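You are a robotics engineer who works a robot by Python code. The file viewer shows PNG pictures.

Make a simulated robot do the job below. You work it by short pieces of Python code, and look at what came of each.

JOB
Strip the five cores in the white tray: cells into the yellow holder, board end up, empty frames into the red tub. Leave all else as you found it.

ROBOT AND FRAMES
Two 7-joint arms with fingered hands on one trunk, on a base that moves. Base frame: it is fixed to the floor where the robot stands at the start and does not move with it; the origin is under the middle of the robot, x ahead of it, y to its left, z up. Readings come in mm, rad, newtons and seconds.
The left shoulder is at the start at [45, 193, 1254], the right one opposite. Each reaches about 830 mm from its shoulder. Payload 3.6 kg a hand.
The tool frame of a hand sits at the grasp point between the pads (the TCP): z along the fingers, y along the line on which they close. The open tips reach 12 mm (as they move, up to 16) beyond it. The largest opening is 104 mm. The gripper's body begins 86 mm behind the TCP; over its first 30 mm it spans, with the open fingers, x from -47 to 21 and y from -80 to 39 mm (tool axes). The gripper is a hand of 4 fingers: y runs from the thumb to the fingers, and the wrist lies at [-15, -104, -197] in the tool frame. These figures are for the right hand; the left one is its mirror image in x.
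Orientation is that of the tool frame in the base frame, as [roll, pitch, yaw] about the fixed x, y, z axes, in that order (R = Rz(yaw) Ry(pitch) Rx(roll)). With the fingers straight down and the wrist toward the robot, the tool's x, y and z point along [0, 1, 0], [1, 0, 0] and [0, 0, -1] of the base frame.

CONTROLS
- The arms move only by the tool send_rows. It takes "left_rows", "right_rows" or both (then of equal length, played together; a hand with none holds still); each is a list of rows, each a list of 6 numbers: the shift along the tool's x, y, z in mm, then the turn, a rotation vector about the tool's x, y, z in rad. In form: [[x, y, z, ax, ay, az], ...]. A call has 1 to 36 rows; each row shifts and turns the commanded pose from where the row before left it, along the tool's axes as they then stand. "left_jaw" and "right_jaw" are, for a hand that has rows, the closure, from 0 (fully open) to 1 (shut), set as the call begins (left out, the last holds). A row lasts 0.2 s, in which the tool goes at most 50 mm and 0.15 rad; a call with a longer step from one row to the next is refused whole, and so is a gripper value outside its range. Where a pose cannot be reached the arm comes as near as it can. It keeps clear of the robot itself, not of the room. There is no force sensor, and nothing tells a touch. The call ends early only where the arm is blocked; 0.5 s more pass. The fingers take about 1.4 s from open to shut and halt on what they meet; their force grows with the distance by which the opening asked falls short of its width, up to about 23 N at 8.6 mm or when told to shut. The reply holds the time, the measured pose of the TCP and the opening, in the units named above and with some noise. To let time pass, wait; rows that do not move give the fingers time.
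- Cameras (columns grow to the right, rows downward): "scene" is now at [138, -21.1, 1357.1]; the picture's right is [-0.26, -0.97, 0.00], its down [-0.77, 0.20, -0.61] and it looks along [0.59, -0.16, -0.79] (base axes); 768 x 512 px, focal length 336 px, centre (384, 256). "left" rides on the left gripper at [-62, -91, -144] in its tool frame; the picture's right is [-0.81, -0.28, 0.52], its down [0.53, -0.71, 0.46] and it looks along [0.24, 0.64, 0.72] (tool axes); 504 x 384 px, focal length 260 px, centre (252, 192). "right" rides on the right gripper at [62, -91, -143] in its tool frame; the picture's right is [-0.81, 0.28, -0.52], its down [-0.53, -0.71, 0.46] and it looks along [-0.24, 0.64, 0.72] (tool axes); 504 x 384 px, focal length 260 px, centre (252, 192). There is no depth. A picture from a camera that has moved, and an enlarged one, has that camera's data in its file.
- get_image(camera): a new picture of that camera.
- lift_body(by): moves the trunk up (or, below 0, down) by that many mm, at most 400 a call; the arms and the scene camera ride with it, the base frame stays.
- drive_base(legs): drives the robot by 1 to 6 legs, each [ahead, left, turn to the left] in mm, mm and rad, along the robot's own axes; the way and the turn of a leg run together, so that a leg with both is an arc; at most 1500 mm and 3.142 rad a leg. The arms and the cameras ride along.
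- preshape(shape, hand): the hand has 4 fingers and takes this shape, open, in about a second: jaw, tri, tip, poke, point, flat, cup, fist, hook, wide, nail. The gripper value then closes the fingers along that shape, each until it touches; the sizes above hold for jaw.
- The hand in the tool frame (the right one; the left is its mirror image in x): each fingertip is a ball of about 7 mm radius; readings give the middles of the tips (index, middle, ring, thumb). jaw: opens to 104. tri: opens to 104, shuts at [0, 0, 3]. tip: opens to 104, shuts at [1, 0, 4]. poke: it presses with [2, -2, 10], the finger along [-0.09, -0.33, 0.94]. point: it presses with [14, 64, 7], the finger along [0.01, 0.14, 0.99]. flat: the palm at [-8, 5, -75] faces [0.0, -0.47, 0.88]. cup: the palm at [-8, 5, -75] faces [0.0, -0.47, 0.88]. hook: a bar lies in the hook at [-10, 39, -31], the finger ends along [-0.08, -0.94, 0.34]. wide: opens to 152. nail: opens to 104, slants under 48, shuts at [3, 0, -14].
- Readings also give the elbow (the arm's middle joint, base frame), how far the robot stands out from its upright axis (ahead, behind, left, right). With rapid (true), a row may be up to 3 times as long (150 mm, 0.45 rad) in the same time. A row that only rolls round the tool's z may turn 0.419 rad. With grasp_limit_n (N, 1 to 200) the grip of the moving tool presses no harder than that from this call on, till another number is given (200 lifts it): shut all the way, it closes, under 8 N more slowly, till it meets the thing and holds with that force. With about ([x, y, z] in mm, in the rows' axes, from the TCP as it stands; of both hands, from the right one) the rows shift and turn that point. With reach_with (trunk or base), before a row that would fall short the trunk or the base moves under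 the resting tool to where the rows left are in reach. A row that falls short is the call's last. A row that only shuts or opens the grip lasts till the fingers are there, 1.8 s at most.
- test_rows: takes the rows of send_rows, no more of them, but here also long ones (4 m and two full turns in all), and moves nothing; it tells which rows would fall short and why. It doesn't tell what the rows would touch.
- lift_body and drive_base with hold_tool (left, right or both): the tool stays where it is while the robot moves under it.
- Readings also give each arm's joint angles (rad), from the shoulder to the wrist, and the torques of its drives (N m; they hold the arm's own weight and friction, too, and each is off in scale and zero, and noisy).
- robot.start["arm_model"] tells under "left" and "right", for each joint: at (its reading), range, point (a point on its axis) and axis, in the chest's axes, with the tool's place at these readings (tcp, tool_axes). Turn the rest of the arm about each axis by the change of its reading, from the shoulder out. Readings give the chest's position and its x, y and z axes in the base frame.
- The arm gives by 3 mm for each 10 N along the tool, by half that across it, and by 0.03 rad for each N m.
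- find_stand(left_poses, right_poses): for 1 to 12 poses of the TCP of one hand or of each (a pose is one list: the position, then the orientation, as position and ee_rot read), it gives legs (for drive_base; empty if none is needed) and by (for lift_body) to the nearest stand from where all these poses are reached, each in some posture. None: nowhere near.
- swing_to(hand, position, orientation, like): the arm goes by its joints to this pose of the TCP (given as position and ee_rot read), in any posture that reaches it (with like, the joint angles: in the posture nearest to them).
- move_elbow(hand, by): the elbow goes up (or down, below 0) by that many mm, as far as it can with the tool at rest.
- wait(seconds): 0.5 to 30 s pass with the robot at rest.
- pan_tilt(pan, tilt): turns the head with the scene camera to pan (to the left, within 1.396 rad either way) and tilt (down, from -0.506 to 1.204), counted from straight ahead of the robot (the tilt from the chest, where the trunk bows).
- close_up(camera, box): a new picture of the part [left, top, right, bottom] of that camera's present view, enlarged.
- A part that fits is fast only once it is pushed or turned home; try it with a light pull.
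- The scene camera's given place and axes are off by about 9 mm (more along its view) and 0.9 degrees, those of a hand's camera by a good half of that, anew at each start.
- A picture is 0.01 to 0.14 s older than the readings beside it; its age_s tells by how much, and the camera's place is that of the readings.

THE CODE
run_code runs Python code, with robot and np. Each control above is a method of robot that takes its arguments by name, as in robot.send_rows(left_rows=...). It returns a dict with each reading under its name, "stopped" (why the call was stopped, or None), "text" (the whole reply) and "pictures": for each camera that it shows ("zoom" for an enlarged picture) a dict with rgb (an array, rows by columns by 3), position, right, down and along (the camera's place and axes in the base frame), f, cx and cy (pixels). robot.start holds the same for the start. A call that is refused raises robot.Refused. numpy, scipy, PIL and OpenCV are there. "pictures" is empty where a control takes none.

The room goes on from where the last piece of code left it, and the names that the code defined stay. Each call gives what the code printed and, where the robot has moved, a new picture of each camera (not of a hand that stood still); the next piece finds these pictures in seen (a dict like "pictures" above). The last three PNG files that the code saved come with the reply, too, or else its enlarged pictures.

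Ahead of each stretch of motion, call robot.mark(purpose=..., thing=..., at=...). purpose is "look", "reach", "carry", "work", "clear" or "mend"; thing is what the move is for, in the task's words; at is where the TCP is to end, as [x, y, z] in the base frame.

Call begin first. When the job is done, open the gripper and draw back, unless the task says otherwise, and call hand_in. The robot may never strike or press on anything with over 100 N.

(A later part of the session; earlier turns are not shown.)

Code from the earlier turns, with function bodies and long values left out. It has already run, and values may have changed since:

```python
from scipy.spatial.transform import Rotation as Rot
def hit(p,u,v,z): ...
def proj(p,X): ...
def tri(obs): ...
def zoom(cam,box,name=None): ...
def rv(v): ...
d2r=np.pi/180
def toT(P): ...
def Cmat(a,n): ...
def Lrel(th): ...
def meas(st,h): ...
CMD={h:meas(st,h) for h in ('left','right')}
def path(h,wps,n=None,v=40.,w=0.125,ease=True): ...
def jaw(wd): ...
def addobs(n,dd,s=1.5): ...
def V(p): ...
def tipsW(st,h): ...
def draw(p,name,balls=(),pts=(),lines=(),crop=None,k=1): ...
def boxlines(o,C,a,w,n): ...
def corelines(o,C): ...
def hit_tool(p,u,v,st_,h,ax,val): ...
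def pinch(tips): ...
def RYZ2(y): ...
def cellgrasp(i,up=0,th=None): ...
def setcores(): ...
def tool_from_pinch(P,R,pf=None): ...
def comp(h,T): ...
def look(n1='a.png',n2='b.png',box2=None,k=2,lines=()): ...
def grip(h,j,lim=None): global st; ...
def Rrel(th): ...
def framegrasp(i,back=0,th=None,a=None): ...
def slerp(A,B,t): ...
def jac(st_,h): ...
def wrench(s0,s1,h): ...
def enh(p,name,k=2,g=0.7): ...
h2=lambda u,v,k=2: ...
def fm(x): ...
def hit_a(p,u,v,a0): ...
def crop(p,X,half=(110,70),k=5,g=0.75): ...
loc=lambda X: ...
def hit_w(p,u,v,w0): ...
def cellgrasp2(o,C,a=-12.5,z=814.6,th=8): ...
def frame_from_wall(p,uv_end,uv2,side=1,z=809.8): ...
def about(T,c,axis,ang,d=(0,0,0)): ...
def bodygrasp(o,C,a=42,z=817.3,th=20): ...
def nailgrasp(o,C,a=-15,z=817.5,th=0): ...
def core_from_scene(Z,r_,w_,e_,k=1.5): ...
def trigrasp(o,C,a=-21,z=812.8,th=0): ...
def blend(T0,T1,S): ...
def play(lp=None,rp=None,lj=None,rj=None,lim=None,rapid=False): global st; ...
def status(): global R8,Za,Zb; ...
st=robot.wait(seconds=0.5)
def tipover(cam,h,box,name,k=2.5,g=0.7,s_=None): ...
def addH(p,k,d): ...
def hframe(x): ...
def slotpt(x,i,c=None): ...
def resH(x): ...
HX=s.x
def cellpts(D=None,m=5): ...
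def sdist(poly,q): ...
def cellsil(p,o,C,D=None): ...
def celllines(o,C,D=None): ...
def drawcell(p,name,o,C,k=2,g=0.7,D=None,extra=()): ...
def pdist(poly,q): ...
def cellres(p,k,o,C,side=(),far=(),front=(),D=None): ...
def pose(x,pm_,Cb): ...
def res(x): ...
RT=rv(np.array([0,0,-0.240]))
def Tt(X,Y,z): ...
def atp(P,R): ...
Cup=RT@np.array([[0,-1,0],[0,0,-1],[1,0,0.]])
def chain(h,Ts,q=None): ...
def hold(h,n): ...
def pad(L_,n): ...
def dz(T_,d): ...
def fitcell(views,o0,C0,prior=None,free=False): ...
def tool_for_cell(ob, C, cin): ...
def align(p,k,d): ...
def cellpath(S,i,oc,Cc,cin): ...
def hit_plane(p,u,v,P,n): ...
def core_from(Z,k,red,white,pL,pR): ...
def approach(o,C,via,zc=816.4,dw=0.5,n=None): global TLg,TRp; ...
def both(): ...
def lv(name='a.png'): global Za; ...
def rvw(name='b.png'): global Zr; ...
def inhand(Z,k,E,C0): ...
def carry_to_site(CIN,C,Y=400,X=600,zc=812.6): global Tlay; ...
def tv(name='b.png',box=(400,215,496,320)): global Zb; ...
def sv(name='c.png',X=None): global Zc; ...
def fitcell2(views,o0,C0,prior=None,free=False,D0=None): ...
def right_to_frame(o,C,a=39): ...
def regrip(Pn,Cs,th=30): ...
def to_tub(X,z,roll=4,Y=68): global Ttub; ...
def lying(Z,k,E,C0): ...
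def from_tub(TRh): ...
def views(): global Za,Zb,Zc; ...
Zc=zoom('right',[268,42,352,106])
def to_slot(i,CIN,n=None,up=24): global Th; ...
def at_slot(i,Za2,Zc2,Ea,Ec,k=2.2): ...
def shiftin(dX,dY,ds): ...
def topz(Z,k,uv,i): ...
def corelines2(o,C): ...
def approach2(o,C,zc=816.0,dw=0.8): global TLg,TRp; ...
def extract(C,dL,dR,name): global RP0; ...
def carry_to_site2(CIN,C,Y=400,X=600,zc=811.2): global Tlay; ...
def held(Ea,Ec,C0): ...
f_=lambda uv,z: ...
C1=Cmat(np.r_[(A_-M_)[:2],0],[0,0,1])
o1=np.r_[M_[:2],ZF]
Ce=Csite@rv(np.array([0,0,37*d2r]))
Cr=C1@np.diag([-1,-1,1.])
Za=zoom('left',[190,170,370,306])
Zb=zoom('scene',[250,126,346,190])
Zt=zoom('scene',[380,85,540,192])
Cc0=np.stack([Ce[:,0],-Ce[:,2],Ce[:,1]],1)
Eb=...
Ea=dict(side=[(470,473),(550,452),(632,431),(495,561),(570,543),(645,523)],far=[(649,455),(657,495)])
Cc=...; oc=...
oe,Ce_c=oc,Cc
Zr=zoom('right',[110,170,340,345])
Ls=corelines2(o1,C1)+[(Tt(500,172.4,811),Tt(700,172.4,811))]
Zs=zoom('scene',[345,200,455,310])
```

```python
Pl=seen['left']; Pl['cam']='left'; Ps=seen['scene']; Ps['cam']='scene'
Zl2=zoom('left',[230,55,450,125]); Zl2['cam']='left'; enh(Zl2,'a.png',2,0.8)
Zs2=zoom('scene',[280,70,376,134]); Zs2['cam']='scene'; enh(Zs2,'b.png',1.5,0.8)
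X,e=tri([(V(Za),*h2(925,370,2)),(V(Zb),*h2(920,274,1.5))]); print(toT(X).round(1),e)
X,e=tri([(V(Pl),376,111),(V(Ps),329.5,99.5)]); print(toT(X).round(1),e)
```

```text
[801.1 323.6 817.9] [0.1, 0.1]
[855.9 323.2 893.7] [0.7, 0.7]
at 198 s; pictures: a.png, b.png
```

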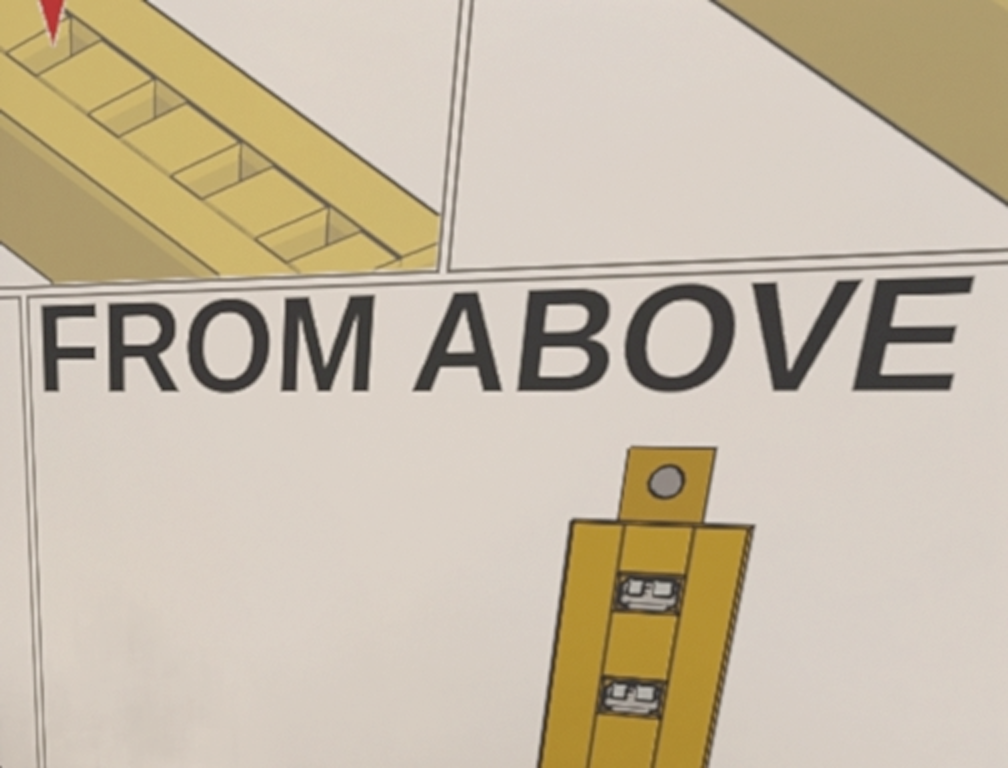

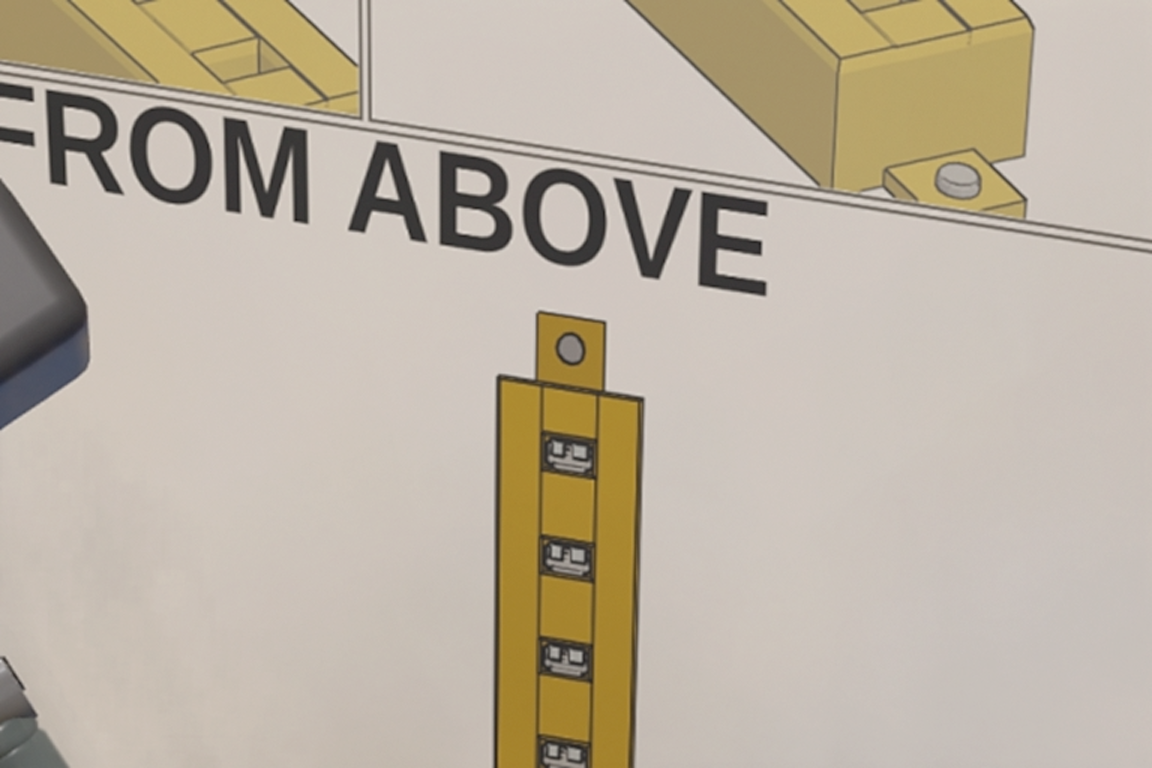

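```python
Q=[]
for a_,b_ in [((609,404),(524,420)),((590,455),(566,427)),((460,397),(546,519)),((483,346),(502,511)),((110,219),(461,785))]:
    X,e=tri([(V(Zr),*h2(*a_,2.4)),(V(Zs),*h2(*b_,1.8))]); print(toT(X).round(1),e,((X-o1)@C1).round(1)); Q.append(X)
print('right cam only @819.5',[((hit(V(Zr),*h2(*a_,2.4),819.5)-o1)@C1).round(1) for a_ in [(609,404),(590,455),(460,397),(483,346)]])
print('tips',((tipsW(st,'right')[[0,3]]-o1)@C1).round(1))
# rim
for a_ in [(60,103),(200,172),(380,268),(700,422)]: print([toT(hit(V(Zr),*h2(*a_,2.4),z)).round(1) for z in (809,811,813)])
for a_ in [(372,860),(420,650),(480,410)]: print([toT(hit(V(Zs),*h2(*a_,1.8),z)).round(1) for z in (809,811,813)])
```

```text
[597.6 165.4 818. ] [0.5, 0.5] [43.3 -4.9 16.2]
[598.  156.6 817.9] [0.5, 0.5] [43.   3.9 16.1]
[576.8 156.2 817. ] [0.5, 0.5] [64.2  4.1 15.2]
[576.4 165.3 817.3] [0.4, 0.4] [64.5 -5.  15.5]
[518.4 160.2 811.4] [0.1, 0.1] [122.5  -0.6   9.6]
right cam only @819.5 [array([43.2, -4.6, 17.7]), array([42.9,  4.3, 17.7]), array([64. ,  4.8, 17.7]), array([64.3, -4.2, 17.7])]
tips [[ 28.6 -21.9  49.2]
 [ 28.6  22.2  49.9]]
[array([500.5, 175.1, 809. ]), array([501.2, 174.1, 811. ]), array([502., 173., 813.])]
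[array([524.3, 175.2, 809. ]), array([524.8, 174.1, 811. ]), array([525.3, 173.1, 813. ])]
[array([556.3, 174.1, 809. ]), array([556.5, 173. , 811. ]), array([556.7, 172. , 813. ])]
[array([614. , 174.7, 809. ]), array([613.6, 173.7, 811. ]), array([613.2, 172.6, 813. ])]
[array([500.2, 173.8, 809. ]), array([499.6, 173.6, 811. ]), array([499. , 173.3, 813. ])]
[array([545.7, 175.2, 809. ]), array([544.9, 174.9, 811. ]), array([544.1, 174.7, 813. ])]
[array([602. , 175.8, 809. ]), array([601. , 175.5, 811. ]), array([600. , 175.3, 813. ])]
at 198 s; pictures: none, as the robot has not moved
```

```python
Cn=Cmat(Ce_c[:,0]*[1,1,0],[0,0,1])
Pp=oe+Ce_c@np.array([-14,0,0]); Pp[2]=810.3
TLp=comp('left',atp(Pp,Cn@Lrel(20)))
Rr1=rv(RT[:,0]*12*d2r)@Cr@Rrel(10); print((RT.T@Rr1).round(2))
Pr=o1+C1@np.array([30,-0.3,0]); Pr[2]=816.8
TRg1=comp('right',atp(Pr,Rr1))
lp=blend(CMD['left'],TLp,[(0.5,0.15),(0.95,0.5),(1,0.8),(1,0.96),(1,1)])
rp=blend(CMD['right'],TRg1,[(0.35,0.1),(0.8,0.4),(1,0.75),(1,0.95),(1,1)])
robot.mark(purpose='mend',thing='the cell that fell behind the holder',at=[float(x) for x in TLp[0]])
play(lp,rp,lj=jaw(21),rj=jaw(27))
print('L',((tipsW(st,'left')[[0,3]]-oe)@Ce_c).round(1),tipsW(st,'left')[[0,3],2].round(1))
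print('R',((tipsW(st,'right')[[0,3]]-o1)@C1).round(1),tipsW(st,'right')[[0,3],2].round(1))
lv('a.png'); rvw('b.png'); drawcell(Za,'a.png',oe,Ce_c)
```

```text
[[-0.98 -0.01 -0.17]
 [-0.05  0.98  0.2 ]
 [ 0.17  0.21 -0.96]]
t 199.6 stopped None
left [834.6 193.  814.6] err [ 1.6  -0.58  0.09] [ 0.02 -0.27  0.02] w 22.9 q [ 0.61  0.58 -0.3   1.5   0.36 -0.94  0.95] tq [11.37  7.97  5.31  5.92 -0.22  0.64 -0.19]
right [631.   10.  820.7] err [0.83 0.57 0.36] [-0.14 -0.03  0.41] w 26.2 q [ 0.91  0.25 -0.83  1.34  1.36 -1.21 -0.99] tq [ 9.91 -1.53  4.08  4.39  0.53  0.22  0.03]
L [[-14.4  -2.8 -17.9]
 [-14.1  -3.5  19. ]] [810.7 811.3]
R [[ 31.9 -20.   19.4]
 [ 31.6  21.9  11.4]] [821.2 813.2]
at 200 s; pictures: scene, right, left, b.png, a.png
```

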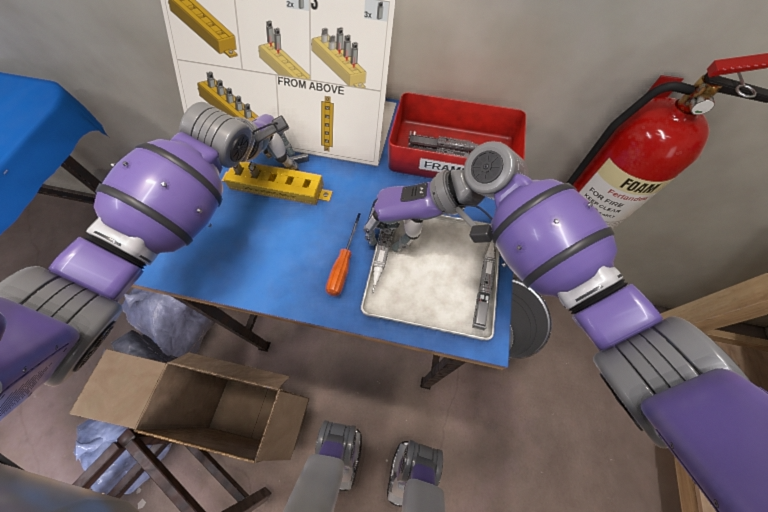

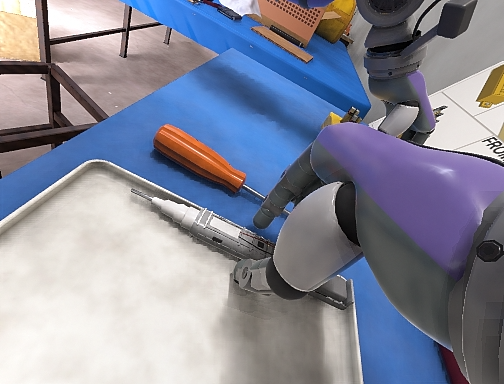

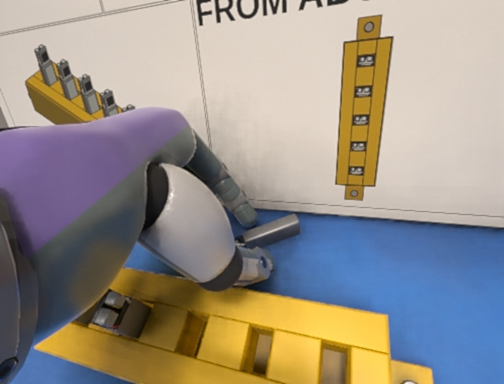

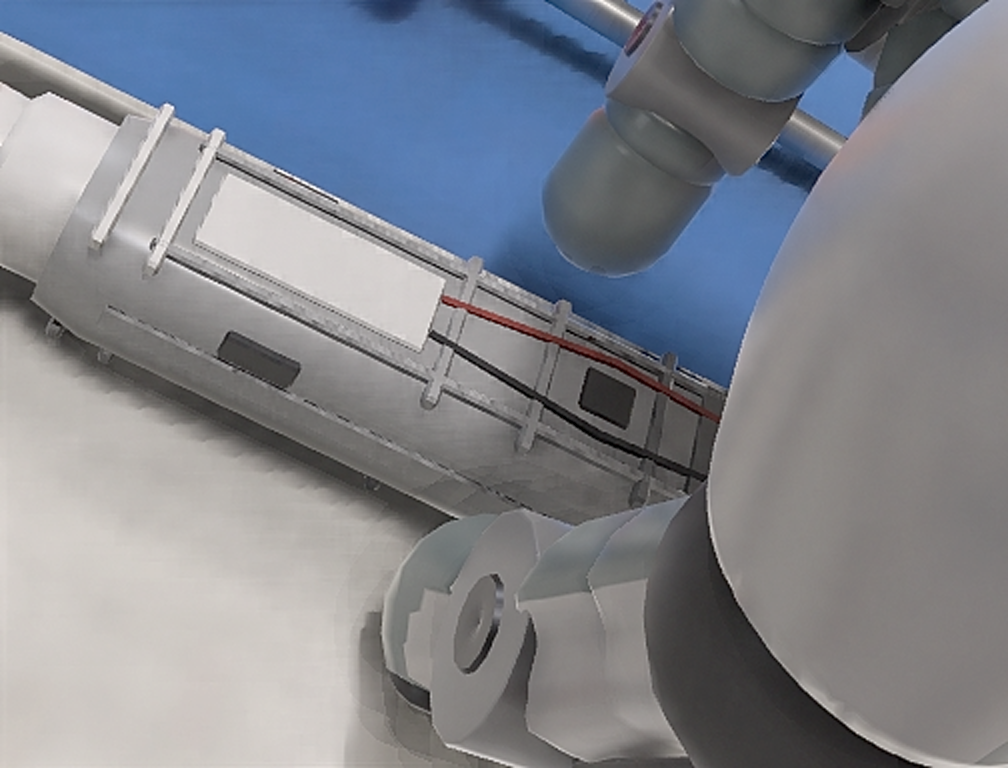

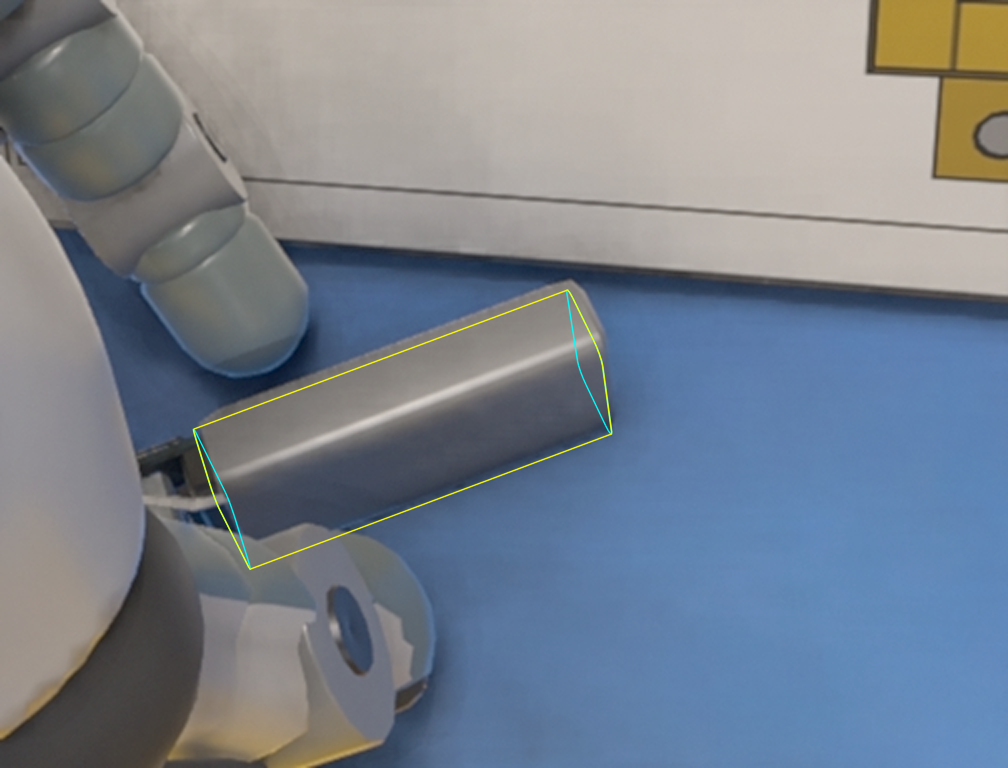

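```python
REF=st
lp=[dz(CMD['left'],-1.5)]*4; rp=[dz(CMD['right'],-1.0)]*4
play(lp,rp,lj=1.0,rj=1.0,lim=10)
print('L',((tipsW(st,'left')[[0,3]]-oe)@Ce_c).round(1),tipsW(st,'left')[[0,3],2].round(1))
print('R',((tipsW(st,'right')[[0,3]]-o1)@C1).round(1),tipsW(st,'right')[[0,3],2].round(1))
lv('a.png'); rvw('b.png')
```

```text
t 200.9 stopped None
left [835.  193.1 812.9] err [ 2.   -0.48 -0.11] [ 0.06 -0.2   0.  ] w 7.5 q [ 0.61  0.58 -0.3   1.5   0.36 -0.94  0.95] tq [11.57  7.93  5.3   5.52 -0.21  0.65 -0.14]
right [631.6   8.7 819.5] err [ 1.43 -0.73  0.16] [-0.14 -0.03  0.41] w 16.2 q [ 0.91  0.24 -0.83  1.33  1.36 -1.21 -1.  ] tq [ 9.66 -0.56  4.38  4.19  0.45  0.03  0.02]
L [[-14.9  -2.   -8.6]
 [-13.6  -2.1  11.5]] [809.9 809.9]
R [[ 30.4 -14.   16.9]
 [ 30.6  16.   11.5]] [818.7 813.3]
at 201 s; pictures: scene, right, left, a.png, b.png
```

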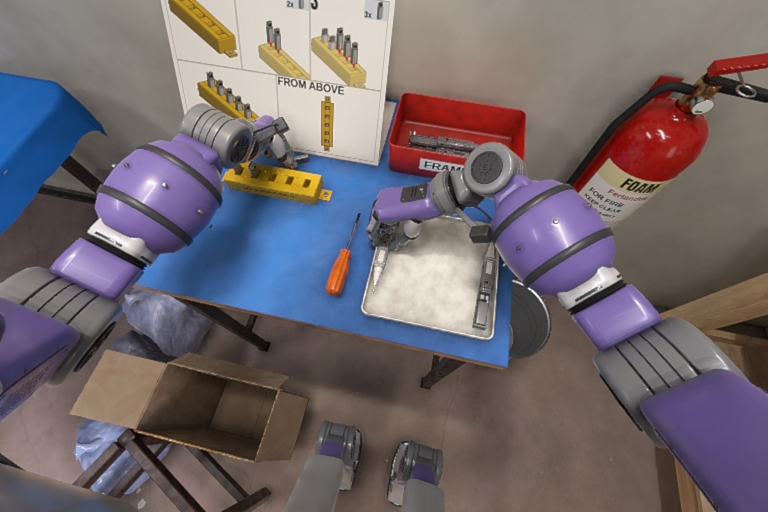

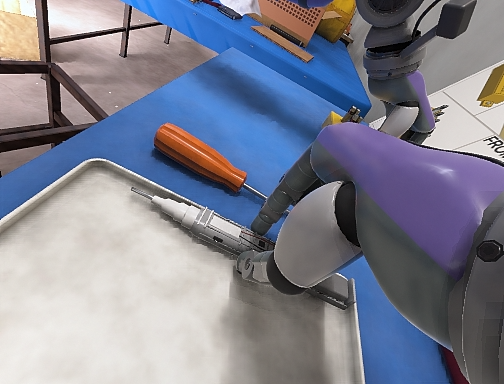

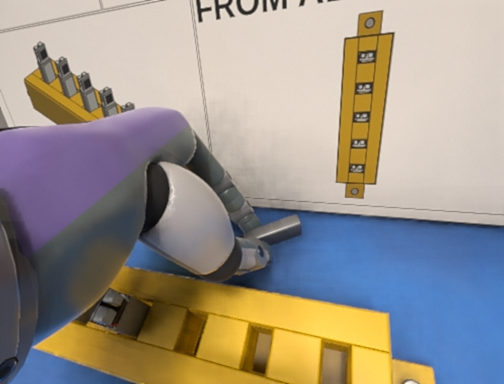

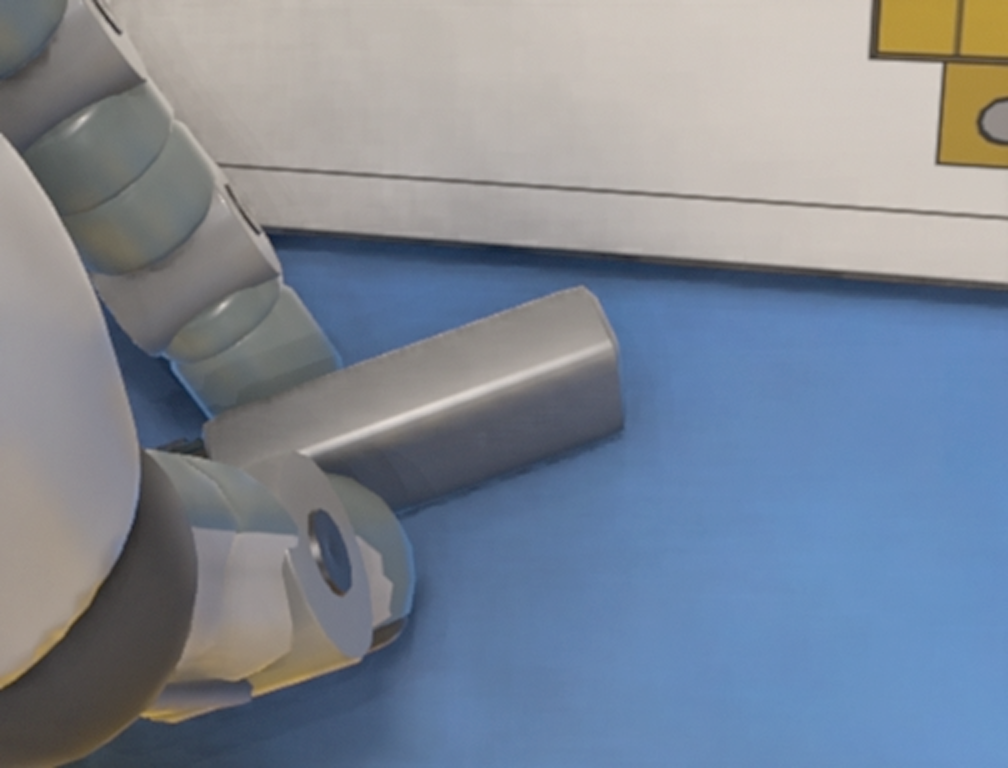

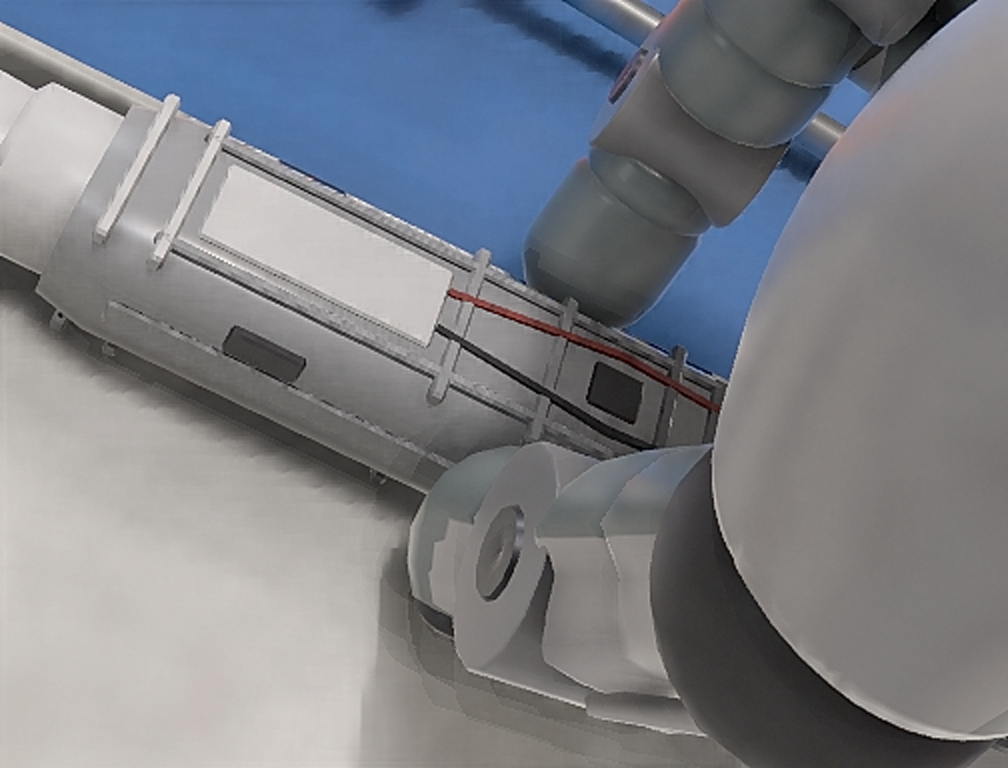

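```python
Ea=dict(side=[(230,409),(400,350),(570,290),(420,507),(520,470),(610,434)],far=[(603,307),(622,400)],front=[(204,437)])
pl,Rl=meas(st,'left')
oc,Cc=fitcell([(Za,2,Ea,.2)],oe,Ce_c,prior=lambda o,C:np.r_[(o[2]-807.8)/.3,C[2,0]/.01,C[2,2]/.05])
CIN=(Rl.T@(oc-pl),Rl.T@Cc); print(CIN); drawcell(Za,'a.png',oc,Cc)
CupB=Cup@np.diag([1,-1,-1.]); print((RT.T@CupB).round(2))
Th=tool_for_cell(slotpt(HX,3)+[0,0,8],CupB,CIN); print(toT(Th[0]).round(1),(RT.T@Th[1]).round(2))
L0_=CMD['left']
w1=(L0_[0]+Tt(-2,0,30),slerp(L0_[1],Th[1],0.03)); w2=(Tt(748,388,882),slerp(L0_[1],Th[1],0.25)); w3=(Tt(715,393,892),slerp(L0_[1],Th[1],0.68)); w4=(Th[0]+[0,0,9],slerp(L0_[1],Th[1],0.97))
lp,rows=path('left',[w1,w2,w3,w4,Th],v=30,w=0.125); print(len(lp),robot.test_rows(left_rows=rows)['text'][:200])
for T_ in lp:
    o_=T_[0]+T_[1]@CIN[0]; C_=T_[1]@CIN[1]
    print(toT(T_[0]).round(0),'bottom',toT(o_-44.4*C_[:,0]).round(0),'cam',toT(T_[0]+T_[1]@[-62,-91,-144]).round(0),'wrist',toT(T_[0]+T_[1]@[15,-104,-197]).round(0),'thumb',toT(T_[0]+T_[1]@[0,-35,-45]).round(0))
```

```text
shift [ 0.4 -0.1  1.1] rot [0.2 0.9 0.2] [] rms 0.9
(array([13.6 , -1.85,  0.26]), array([[ 0.94,  0.34,  0.02],
       [ 0.02,  0.  , -1.  ],
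       [-0.34,  0.94, -0.  ]]))
[[0. 1. 0.]
 [0. 0. 1.]
 [1. 0. 0.]]
[693.1 394.7 871.3] [[ 0.34  0.    0.94]
 [ 0.02 -1.   -0.  ]
 [ 0.94  0.02 -0.34]]
22 every row is in reach
left fingertips at the last pose, as now bent (base frame): [[769.0, 208.0, 868.0], [727.0, 232.0, 896.0], [726.0, 235.0, 913.0], [773.0, 228.0, 869.0]]
[762. 387. 830.] bottom [775. 358. 824.] cam [685. 332. 985.] wrist [ 630.  404. 1009.] thumb [723. 382. 872.]
[760. 387. 848.] bottom [772. 358. 842.] cam [676. 328. 998.] wrist [ 623.  402. 1024.] thumb [720. 382. 889.]
[757. 387. 861.] bottom [767. 358. 853.] cam [ 662.  324. 1002.] wrist [ 614.  400. 1032.] thumb [715. 383. 899.]
[754. 388. 871.] bottom [762. 358. 861.] cam [ 647.  322. 1002.] wrist [ 604.  398. 1036.] thumb [710. 384. 907.]
[751. 388. 878.] bottom [757. 359. 866.] cam [633. 321. 998.] wrist [ 594.  398. 1036.] thumb [705. 385. 911.]
[748. 389. 882.] bottom [752. 360. 868.] cam [619. 323. 991.] wrist [ 584.  399. 1034.] thumb [700. 387. 913.]
[744. 389. 884.] bottom [747. 362. 868.] cam [606. 325. 982.] wrist [ 575.  401. 1029.] thumb [695. 389. 913.]
[741. 390. 886.] bottom [742. 363. 868.] cam [593. 330. 973.] wrist [ 566.  404. 1024.] thumb [690. 391. 913.]
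[737. 391. 888.] bottom [737. 365. 867.] cam [581. 336. 963.] wrist [ 557.  408. 1019.] thumb [686. 394. 912.]
[733. 391. 889.] bottom [733. 368. 867.] cam [570. 344. 953.] wrist [ 549.  413. 1013.] thumb [681. 397. 911.]
[729. 392. 890.] bottom [728. 370. 866.] cam [560. 353. 943.] wrist [ 541.  419. 1008.] thumb [676. 400. 911.]
[725. 392. 891.] bottom [723. 373. 865.] cam [551. 363. 933.] wrist [ 534.  425. 1002.] thumb [672. 403. 910.]
[721. 393. 892.] bottom [719. 376. 864.] cam [544. 375. 924.] wrist [528. 433. 997.] thumb [668. 406. 909.]
[717. 393. 892.] bottom [715. 379. 863.] cam [537. 387. 915.] wrist [523. 440. 992.] thumb [665. 410. 908.]
[713. 394. 892.] bottom [712. 381. 862.] cam [533. 400. 907.] wrist [519. 448. 987.] thumb [662. 413. 907.]
[709. 394. 892.] bottom [708. 384. 861.] cam [529. 414. 899.] wrist [514. 457. 982.] thumb [658. 416. 906.]
[704. 394. 890.] bottom [704. 387. 859.] cam [526. 428. 892.] wrist [511. 465. 977.] thumb [654. 419. 904.]
[699. 395. 889.] bottom [700. 389. 857.] cam [524. 442. 885.] wrist [508. 474. 972.] thumb [651. 422. 902.]
[696. 395. 886.] bottom [697. 392. 854.] cam [525. 456. 878.] wrist [507. 482. 967.] thumb [649. 425. 900.]
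[693. 395. 882.] bottom [697. 394. 850.] cam [529. 470. 873.] wrist [508. 491. 962.] thumb [649. 427. 896.]
[693. 395. 878.] bottom [697. 396. 846.] cam [534. 480. 867.] wrist [511. 497. 957.] thumb [650. 429. 892.]
[693. 395. 871.] bottom [698. 397. 840.] cam [536. 485. 861.] wrist [513. 500. 951.] thumb [651. 430. 886.]
at 201 s; pictures: scene, a.png
```

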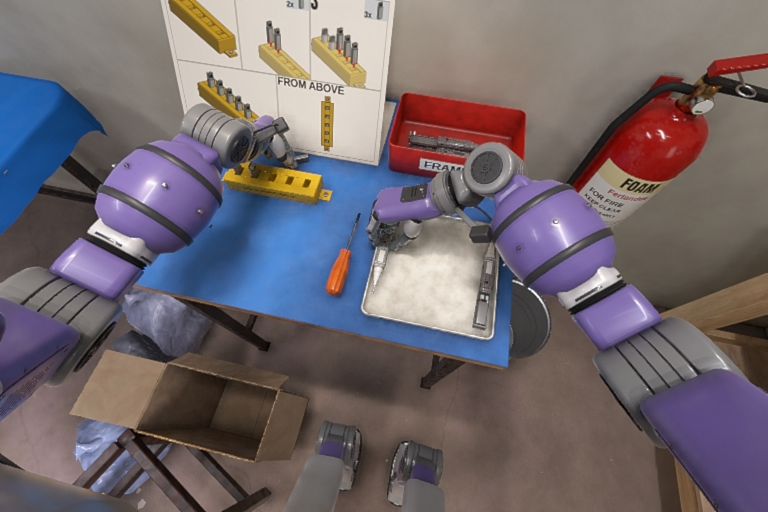

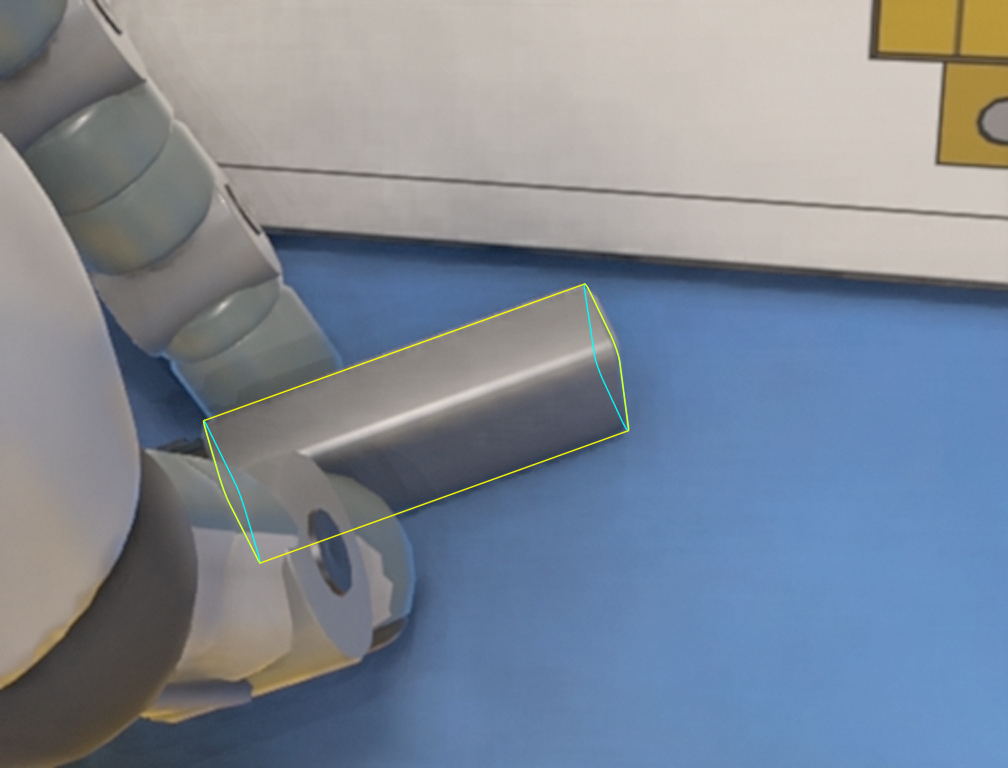

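```python
lp,rows=path('left',[w1,w2,w3,w4,Th],v=32,w=0.135)
R0_=CMD['right']
rp=[(R0_[0]+Tt(*d),R0_[1]) for d in [(-1,-2,1.5),(-3,-9,3.5),(-6,-23,4.5),(-9,-40,4.5),(-11,-54,3.5),(-12,-61,1.8),(-12,-62,0.3)]]
robot.mark(purpose='carry',thing='the cell of core 4 to slot 3 of the yellow holder',at=[float(x) for x in Th[0]])
play(lp,pad(rp,len(lp)))
print(st['left_fingertips'],st['right_fingertips'])
SL=3; views()
```

```text
t 205.4 stopped None
left [766.4 215.4 870.8] err [-0.91 -2.46 -0.54] [ 0.09 -0.05 -0.16] w 7.5 q [ 0.19  0.96 -0.29  1.63 -0.57  0.43 -0.02] tq [ 7.12 12.71  6.69  3.84  0.48  0.32 -0.17]
right [605.3 -48.7 820.2] err [ 1.52 -0.76  0.56] [-0.25 -0.    0.37] w 14.5 q [ 0.85  0.41 -0.79  1.46  1.44 -1.24 -1.04] tq [9.73 0.51 5.6  4.25 0.79 0.28 0.  ]
[[-1.4, 7.8, 3.7], [9.0, -1.9, -58.9], [25.2, -3.4, -65.6], [-0.1, -11.0, 2.5]] [[0.3, 13.5, 4.3], [-7.8, -2.1, -57.7], [-25.1, -5.5, -65.3], [0.0, -15.2, 3.1]]
at 205 s; pictures: scene, right, left, a.png, b.png, c.png
```

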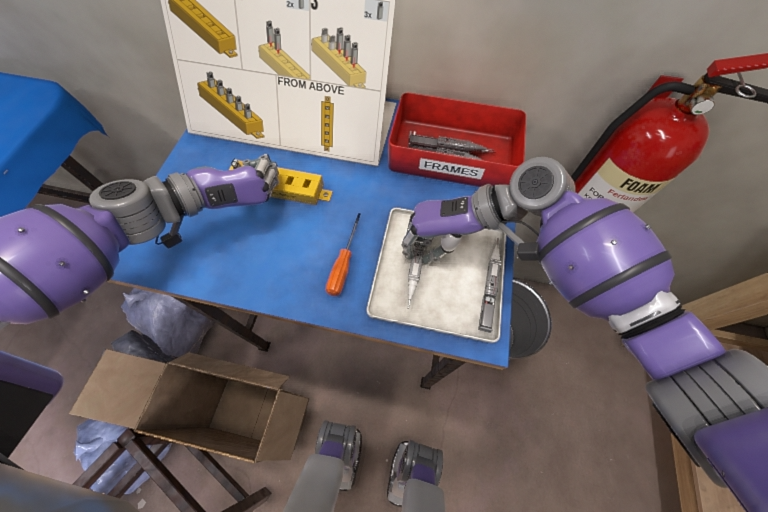

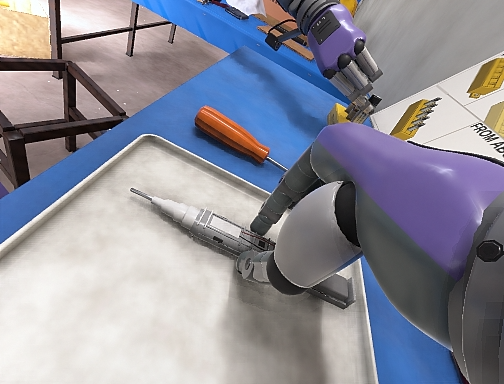

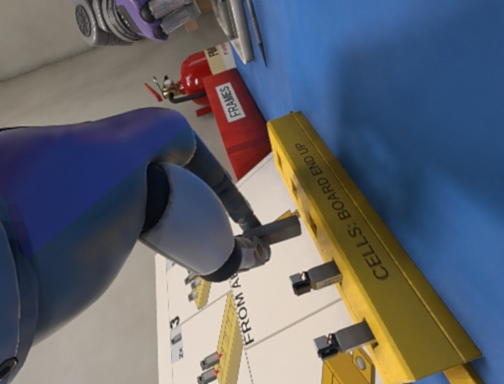

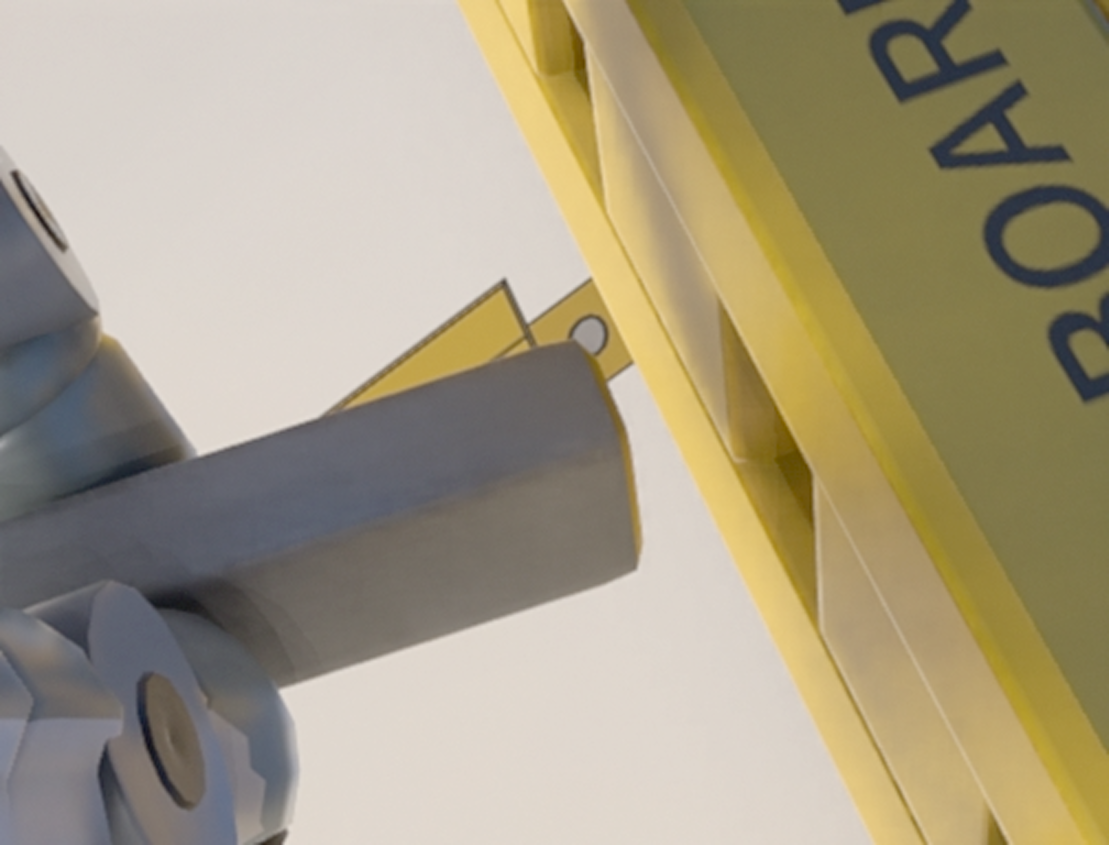

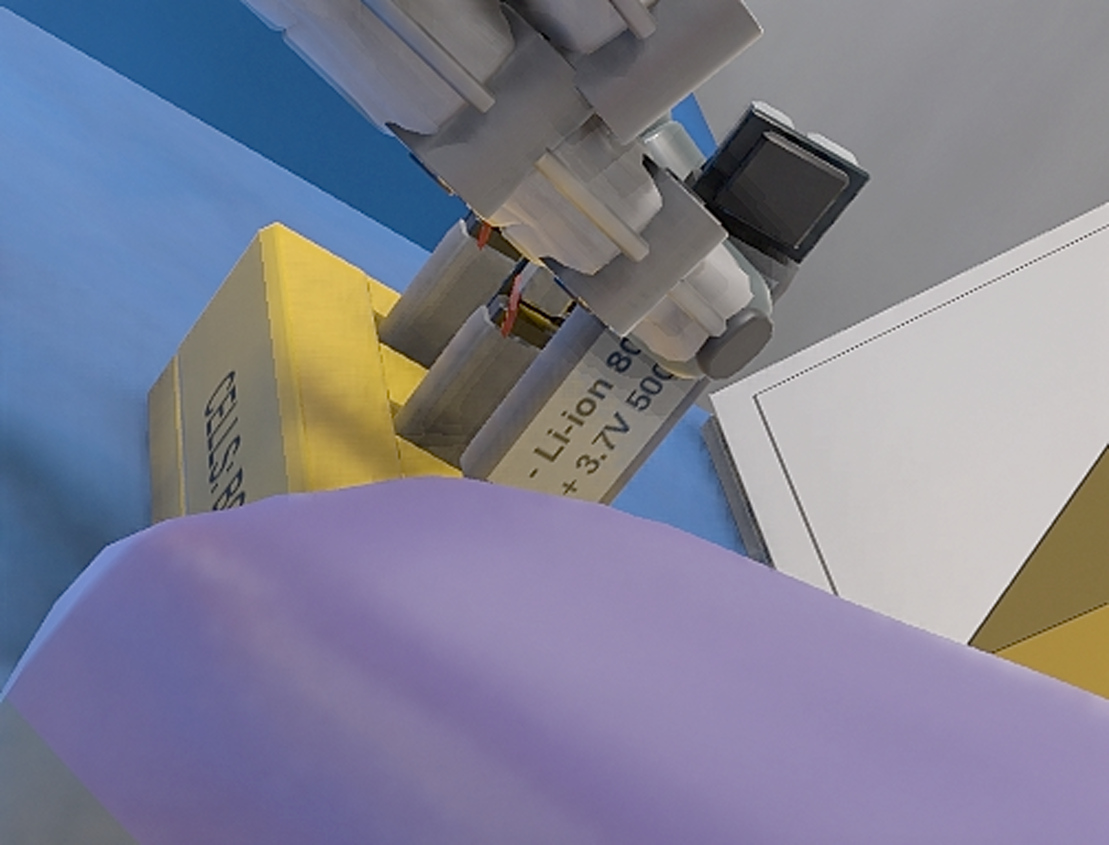

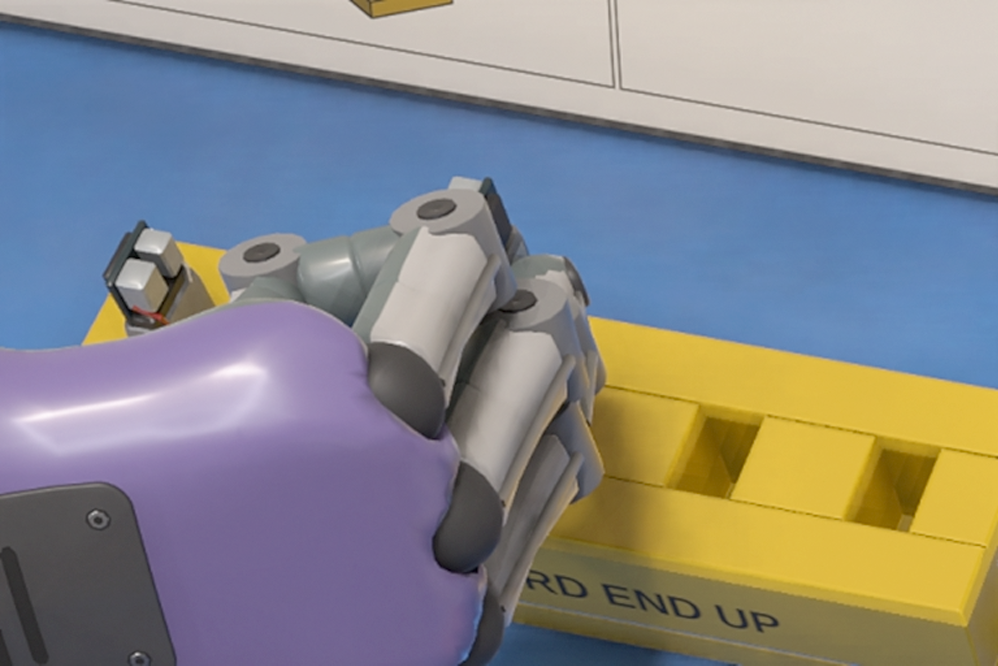

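```python
for c in ['FL','FR','NL','NR']:
    try: print(c,((proj(V(Za),slotpt(HX,3,c))+.5)*2.2-.5).round(0),((proj(V(Za),slotpt(HX,4,c))+.5)*2.2-.5).round(0))
    except Exception as e: print(e)
pl,Rl=meas(st,'left'); oc,Cc=pl+Rl@CIN[0],Rl@CIN[1]
ex=[(slotpt(HX,i,a_),slotpt(HX,i,b_)) for i in (2,3,4) for a_,b_ in (('FL','FR'),('FR','NR'),('NR','NL'),('NL','FL'))]
drawcell(Za,'a.png',oc,Cc,k=2.2,g=.6,extra=ex); drawcell(Zc,'b.png',oc,Cc,k=2.2,extra=ex+[(slotpt(HX,1,'NL'),slotpt(HX,5,'NR'))])
print((RT.T@(oc-44.4*Cc[:,0]-slotpt(HX,3))).round(1))
```

```text
FL [773. 593.] [568. 182.]
FR [692. 430.] [503.  51.]
NL [762. 430.] [543.   5.]
NR [674. 260.] [ 474. -129.]
[-0.3 -2.6  7.5]
at 205 s; pictures: a.png, b.png
```

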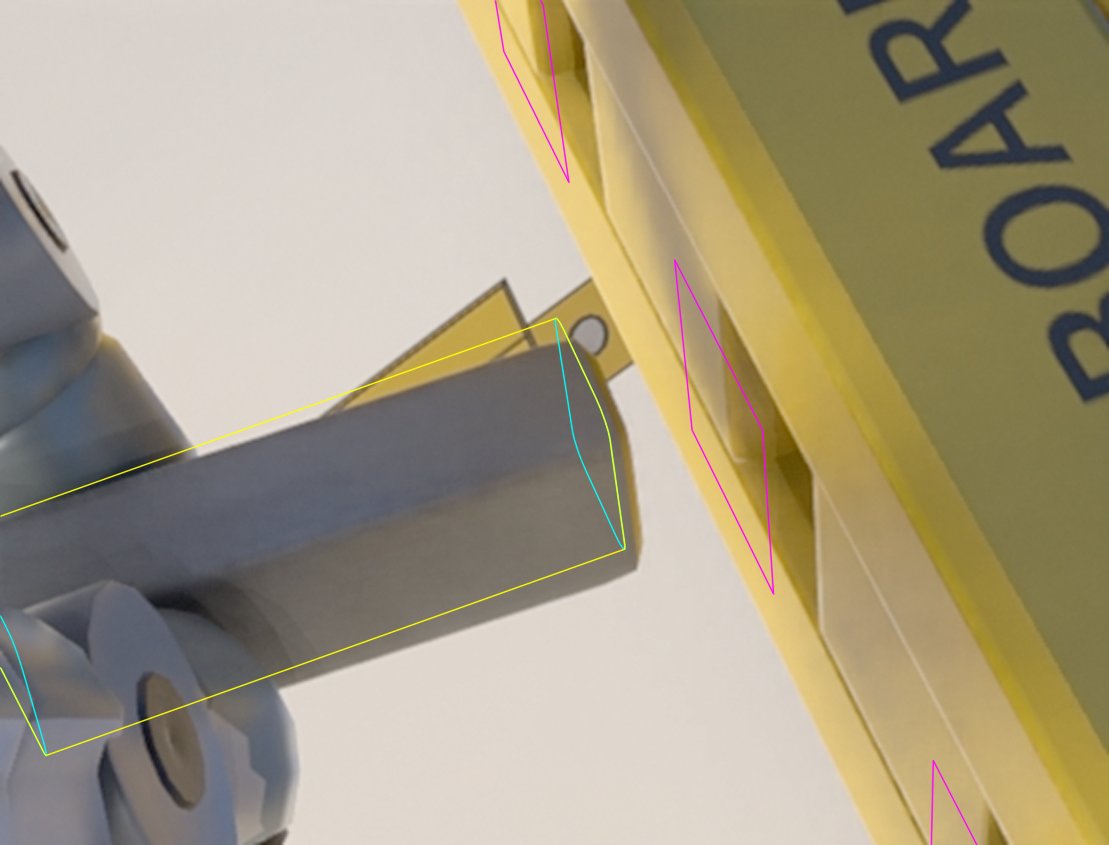

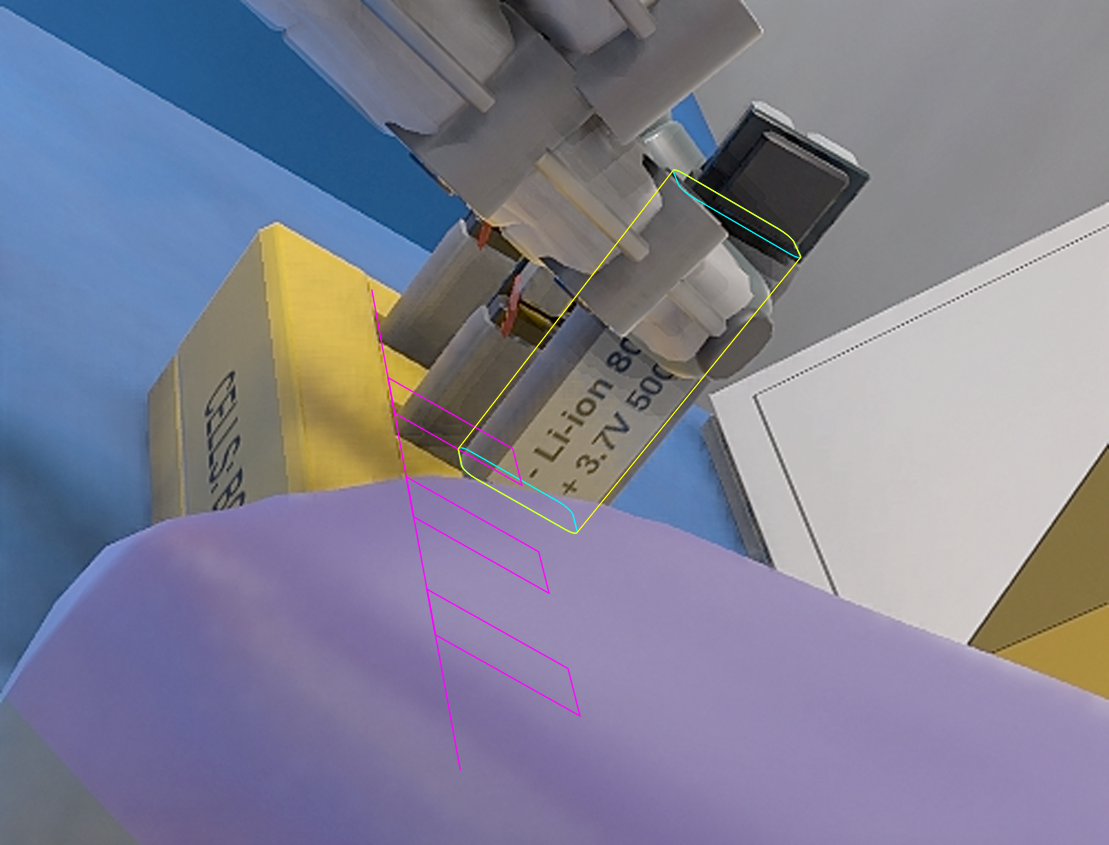

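```python
Za2=align(Za,2.2,{(3,'NR'):(718,300),(3,'FR'):(734,459),(3,'NL'):(813,474),(3,'FL'):(821,634),(4,'FL'):(607,212),(4,'FR'):(540,74)})
Zc2=align(Zc,2.2,{(2,'NR'):(396,434),(1,'NR'):(380,342)})
Ea=dict(side=[(210,453),(400,393),(560,343),(290,686),(450,630),(625,573)],far=[(610,385),(636,500)])
Ec=dict(side=[(470,445),(520,378),(570,313),(612,497),(660,440),(705,385)])
oc,Cc,D=fitcell2([(Za2,2.2,Ea,.2,.15),(Zc2,2.2,Ec,.25,.3)],pl+Rl@CIN[0],Rl@CIN[1],prior=lambda o,C:np.r_[Rot.from_matrix(C.T@Rl@CIN[1]).as_rotvec()/.04])
print('bottom rel slot',(RT.T@(oc-44.4*Cc[:,0]-slotpt(HX,3))).round(1),'rot',(RT.T@Rot.from_matrix(Cc@CupB.T).as_rotvec()/d2r).round(1))
drawcell(Za2,'a.png',oc,Cc,k=2.2,g=.6,extra=ex); drawcell(Zc2,'b.png',oc,Cc,k=2.2,extra=ex)
```

```text
left offset mm [2.72 2.17] sd [0.31 0.48]
right offset mm [0.35 3.05] sd [0.07 0.  ]
shift [ 0.2 -1.2 -2.1] rot [-0.2  1.8  0.5] dims [np.float64(37.4), np.float64(16.2), np.float64(8.6)] offs [ 0. -0.  0.  0.] rms 0.65
bottom rel slot [-1.8 -3.2  7.7] rot [ 1.9  0.5 -0.4]
at 205 s; pictures: a.png, b.png
```

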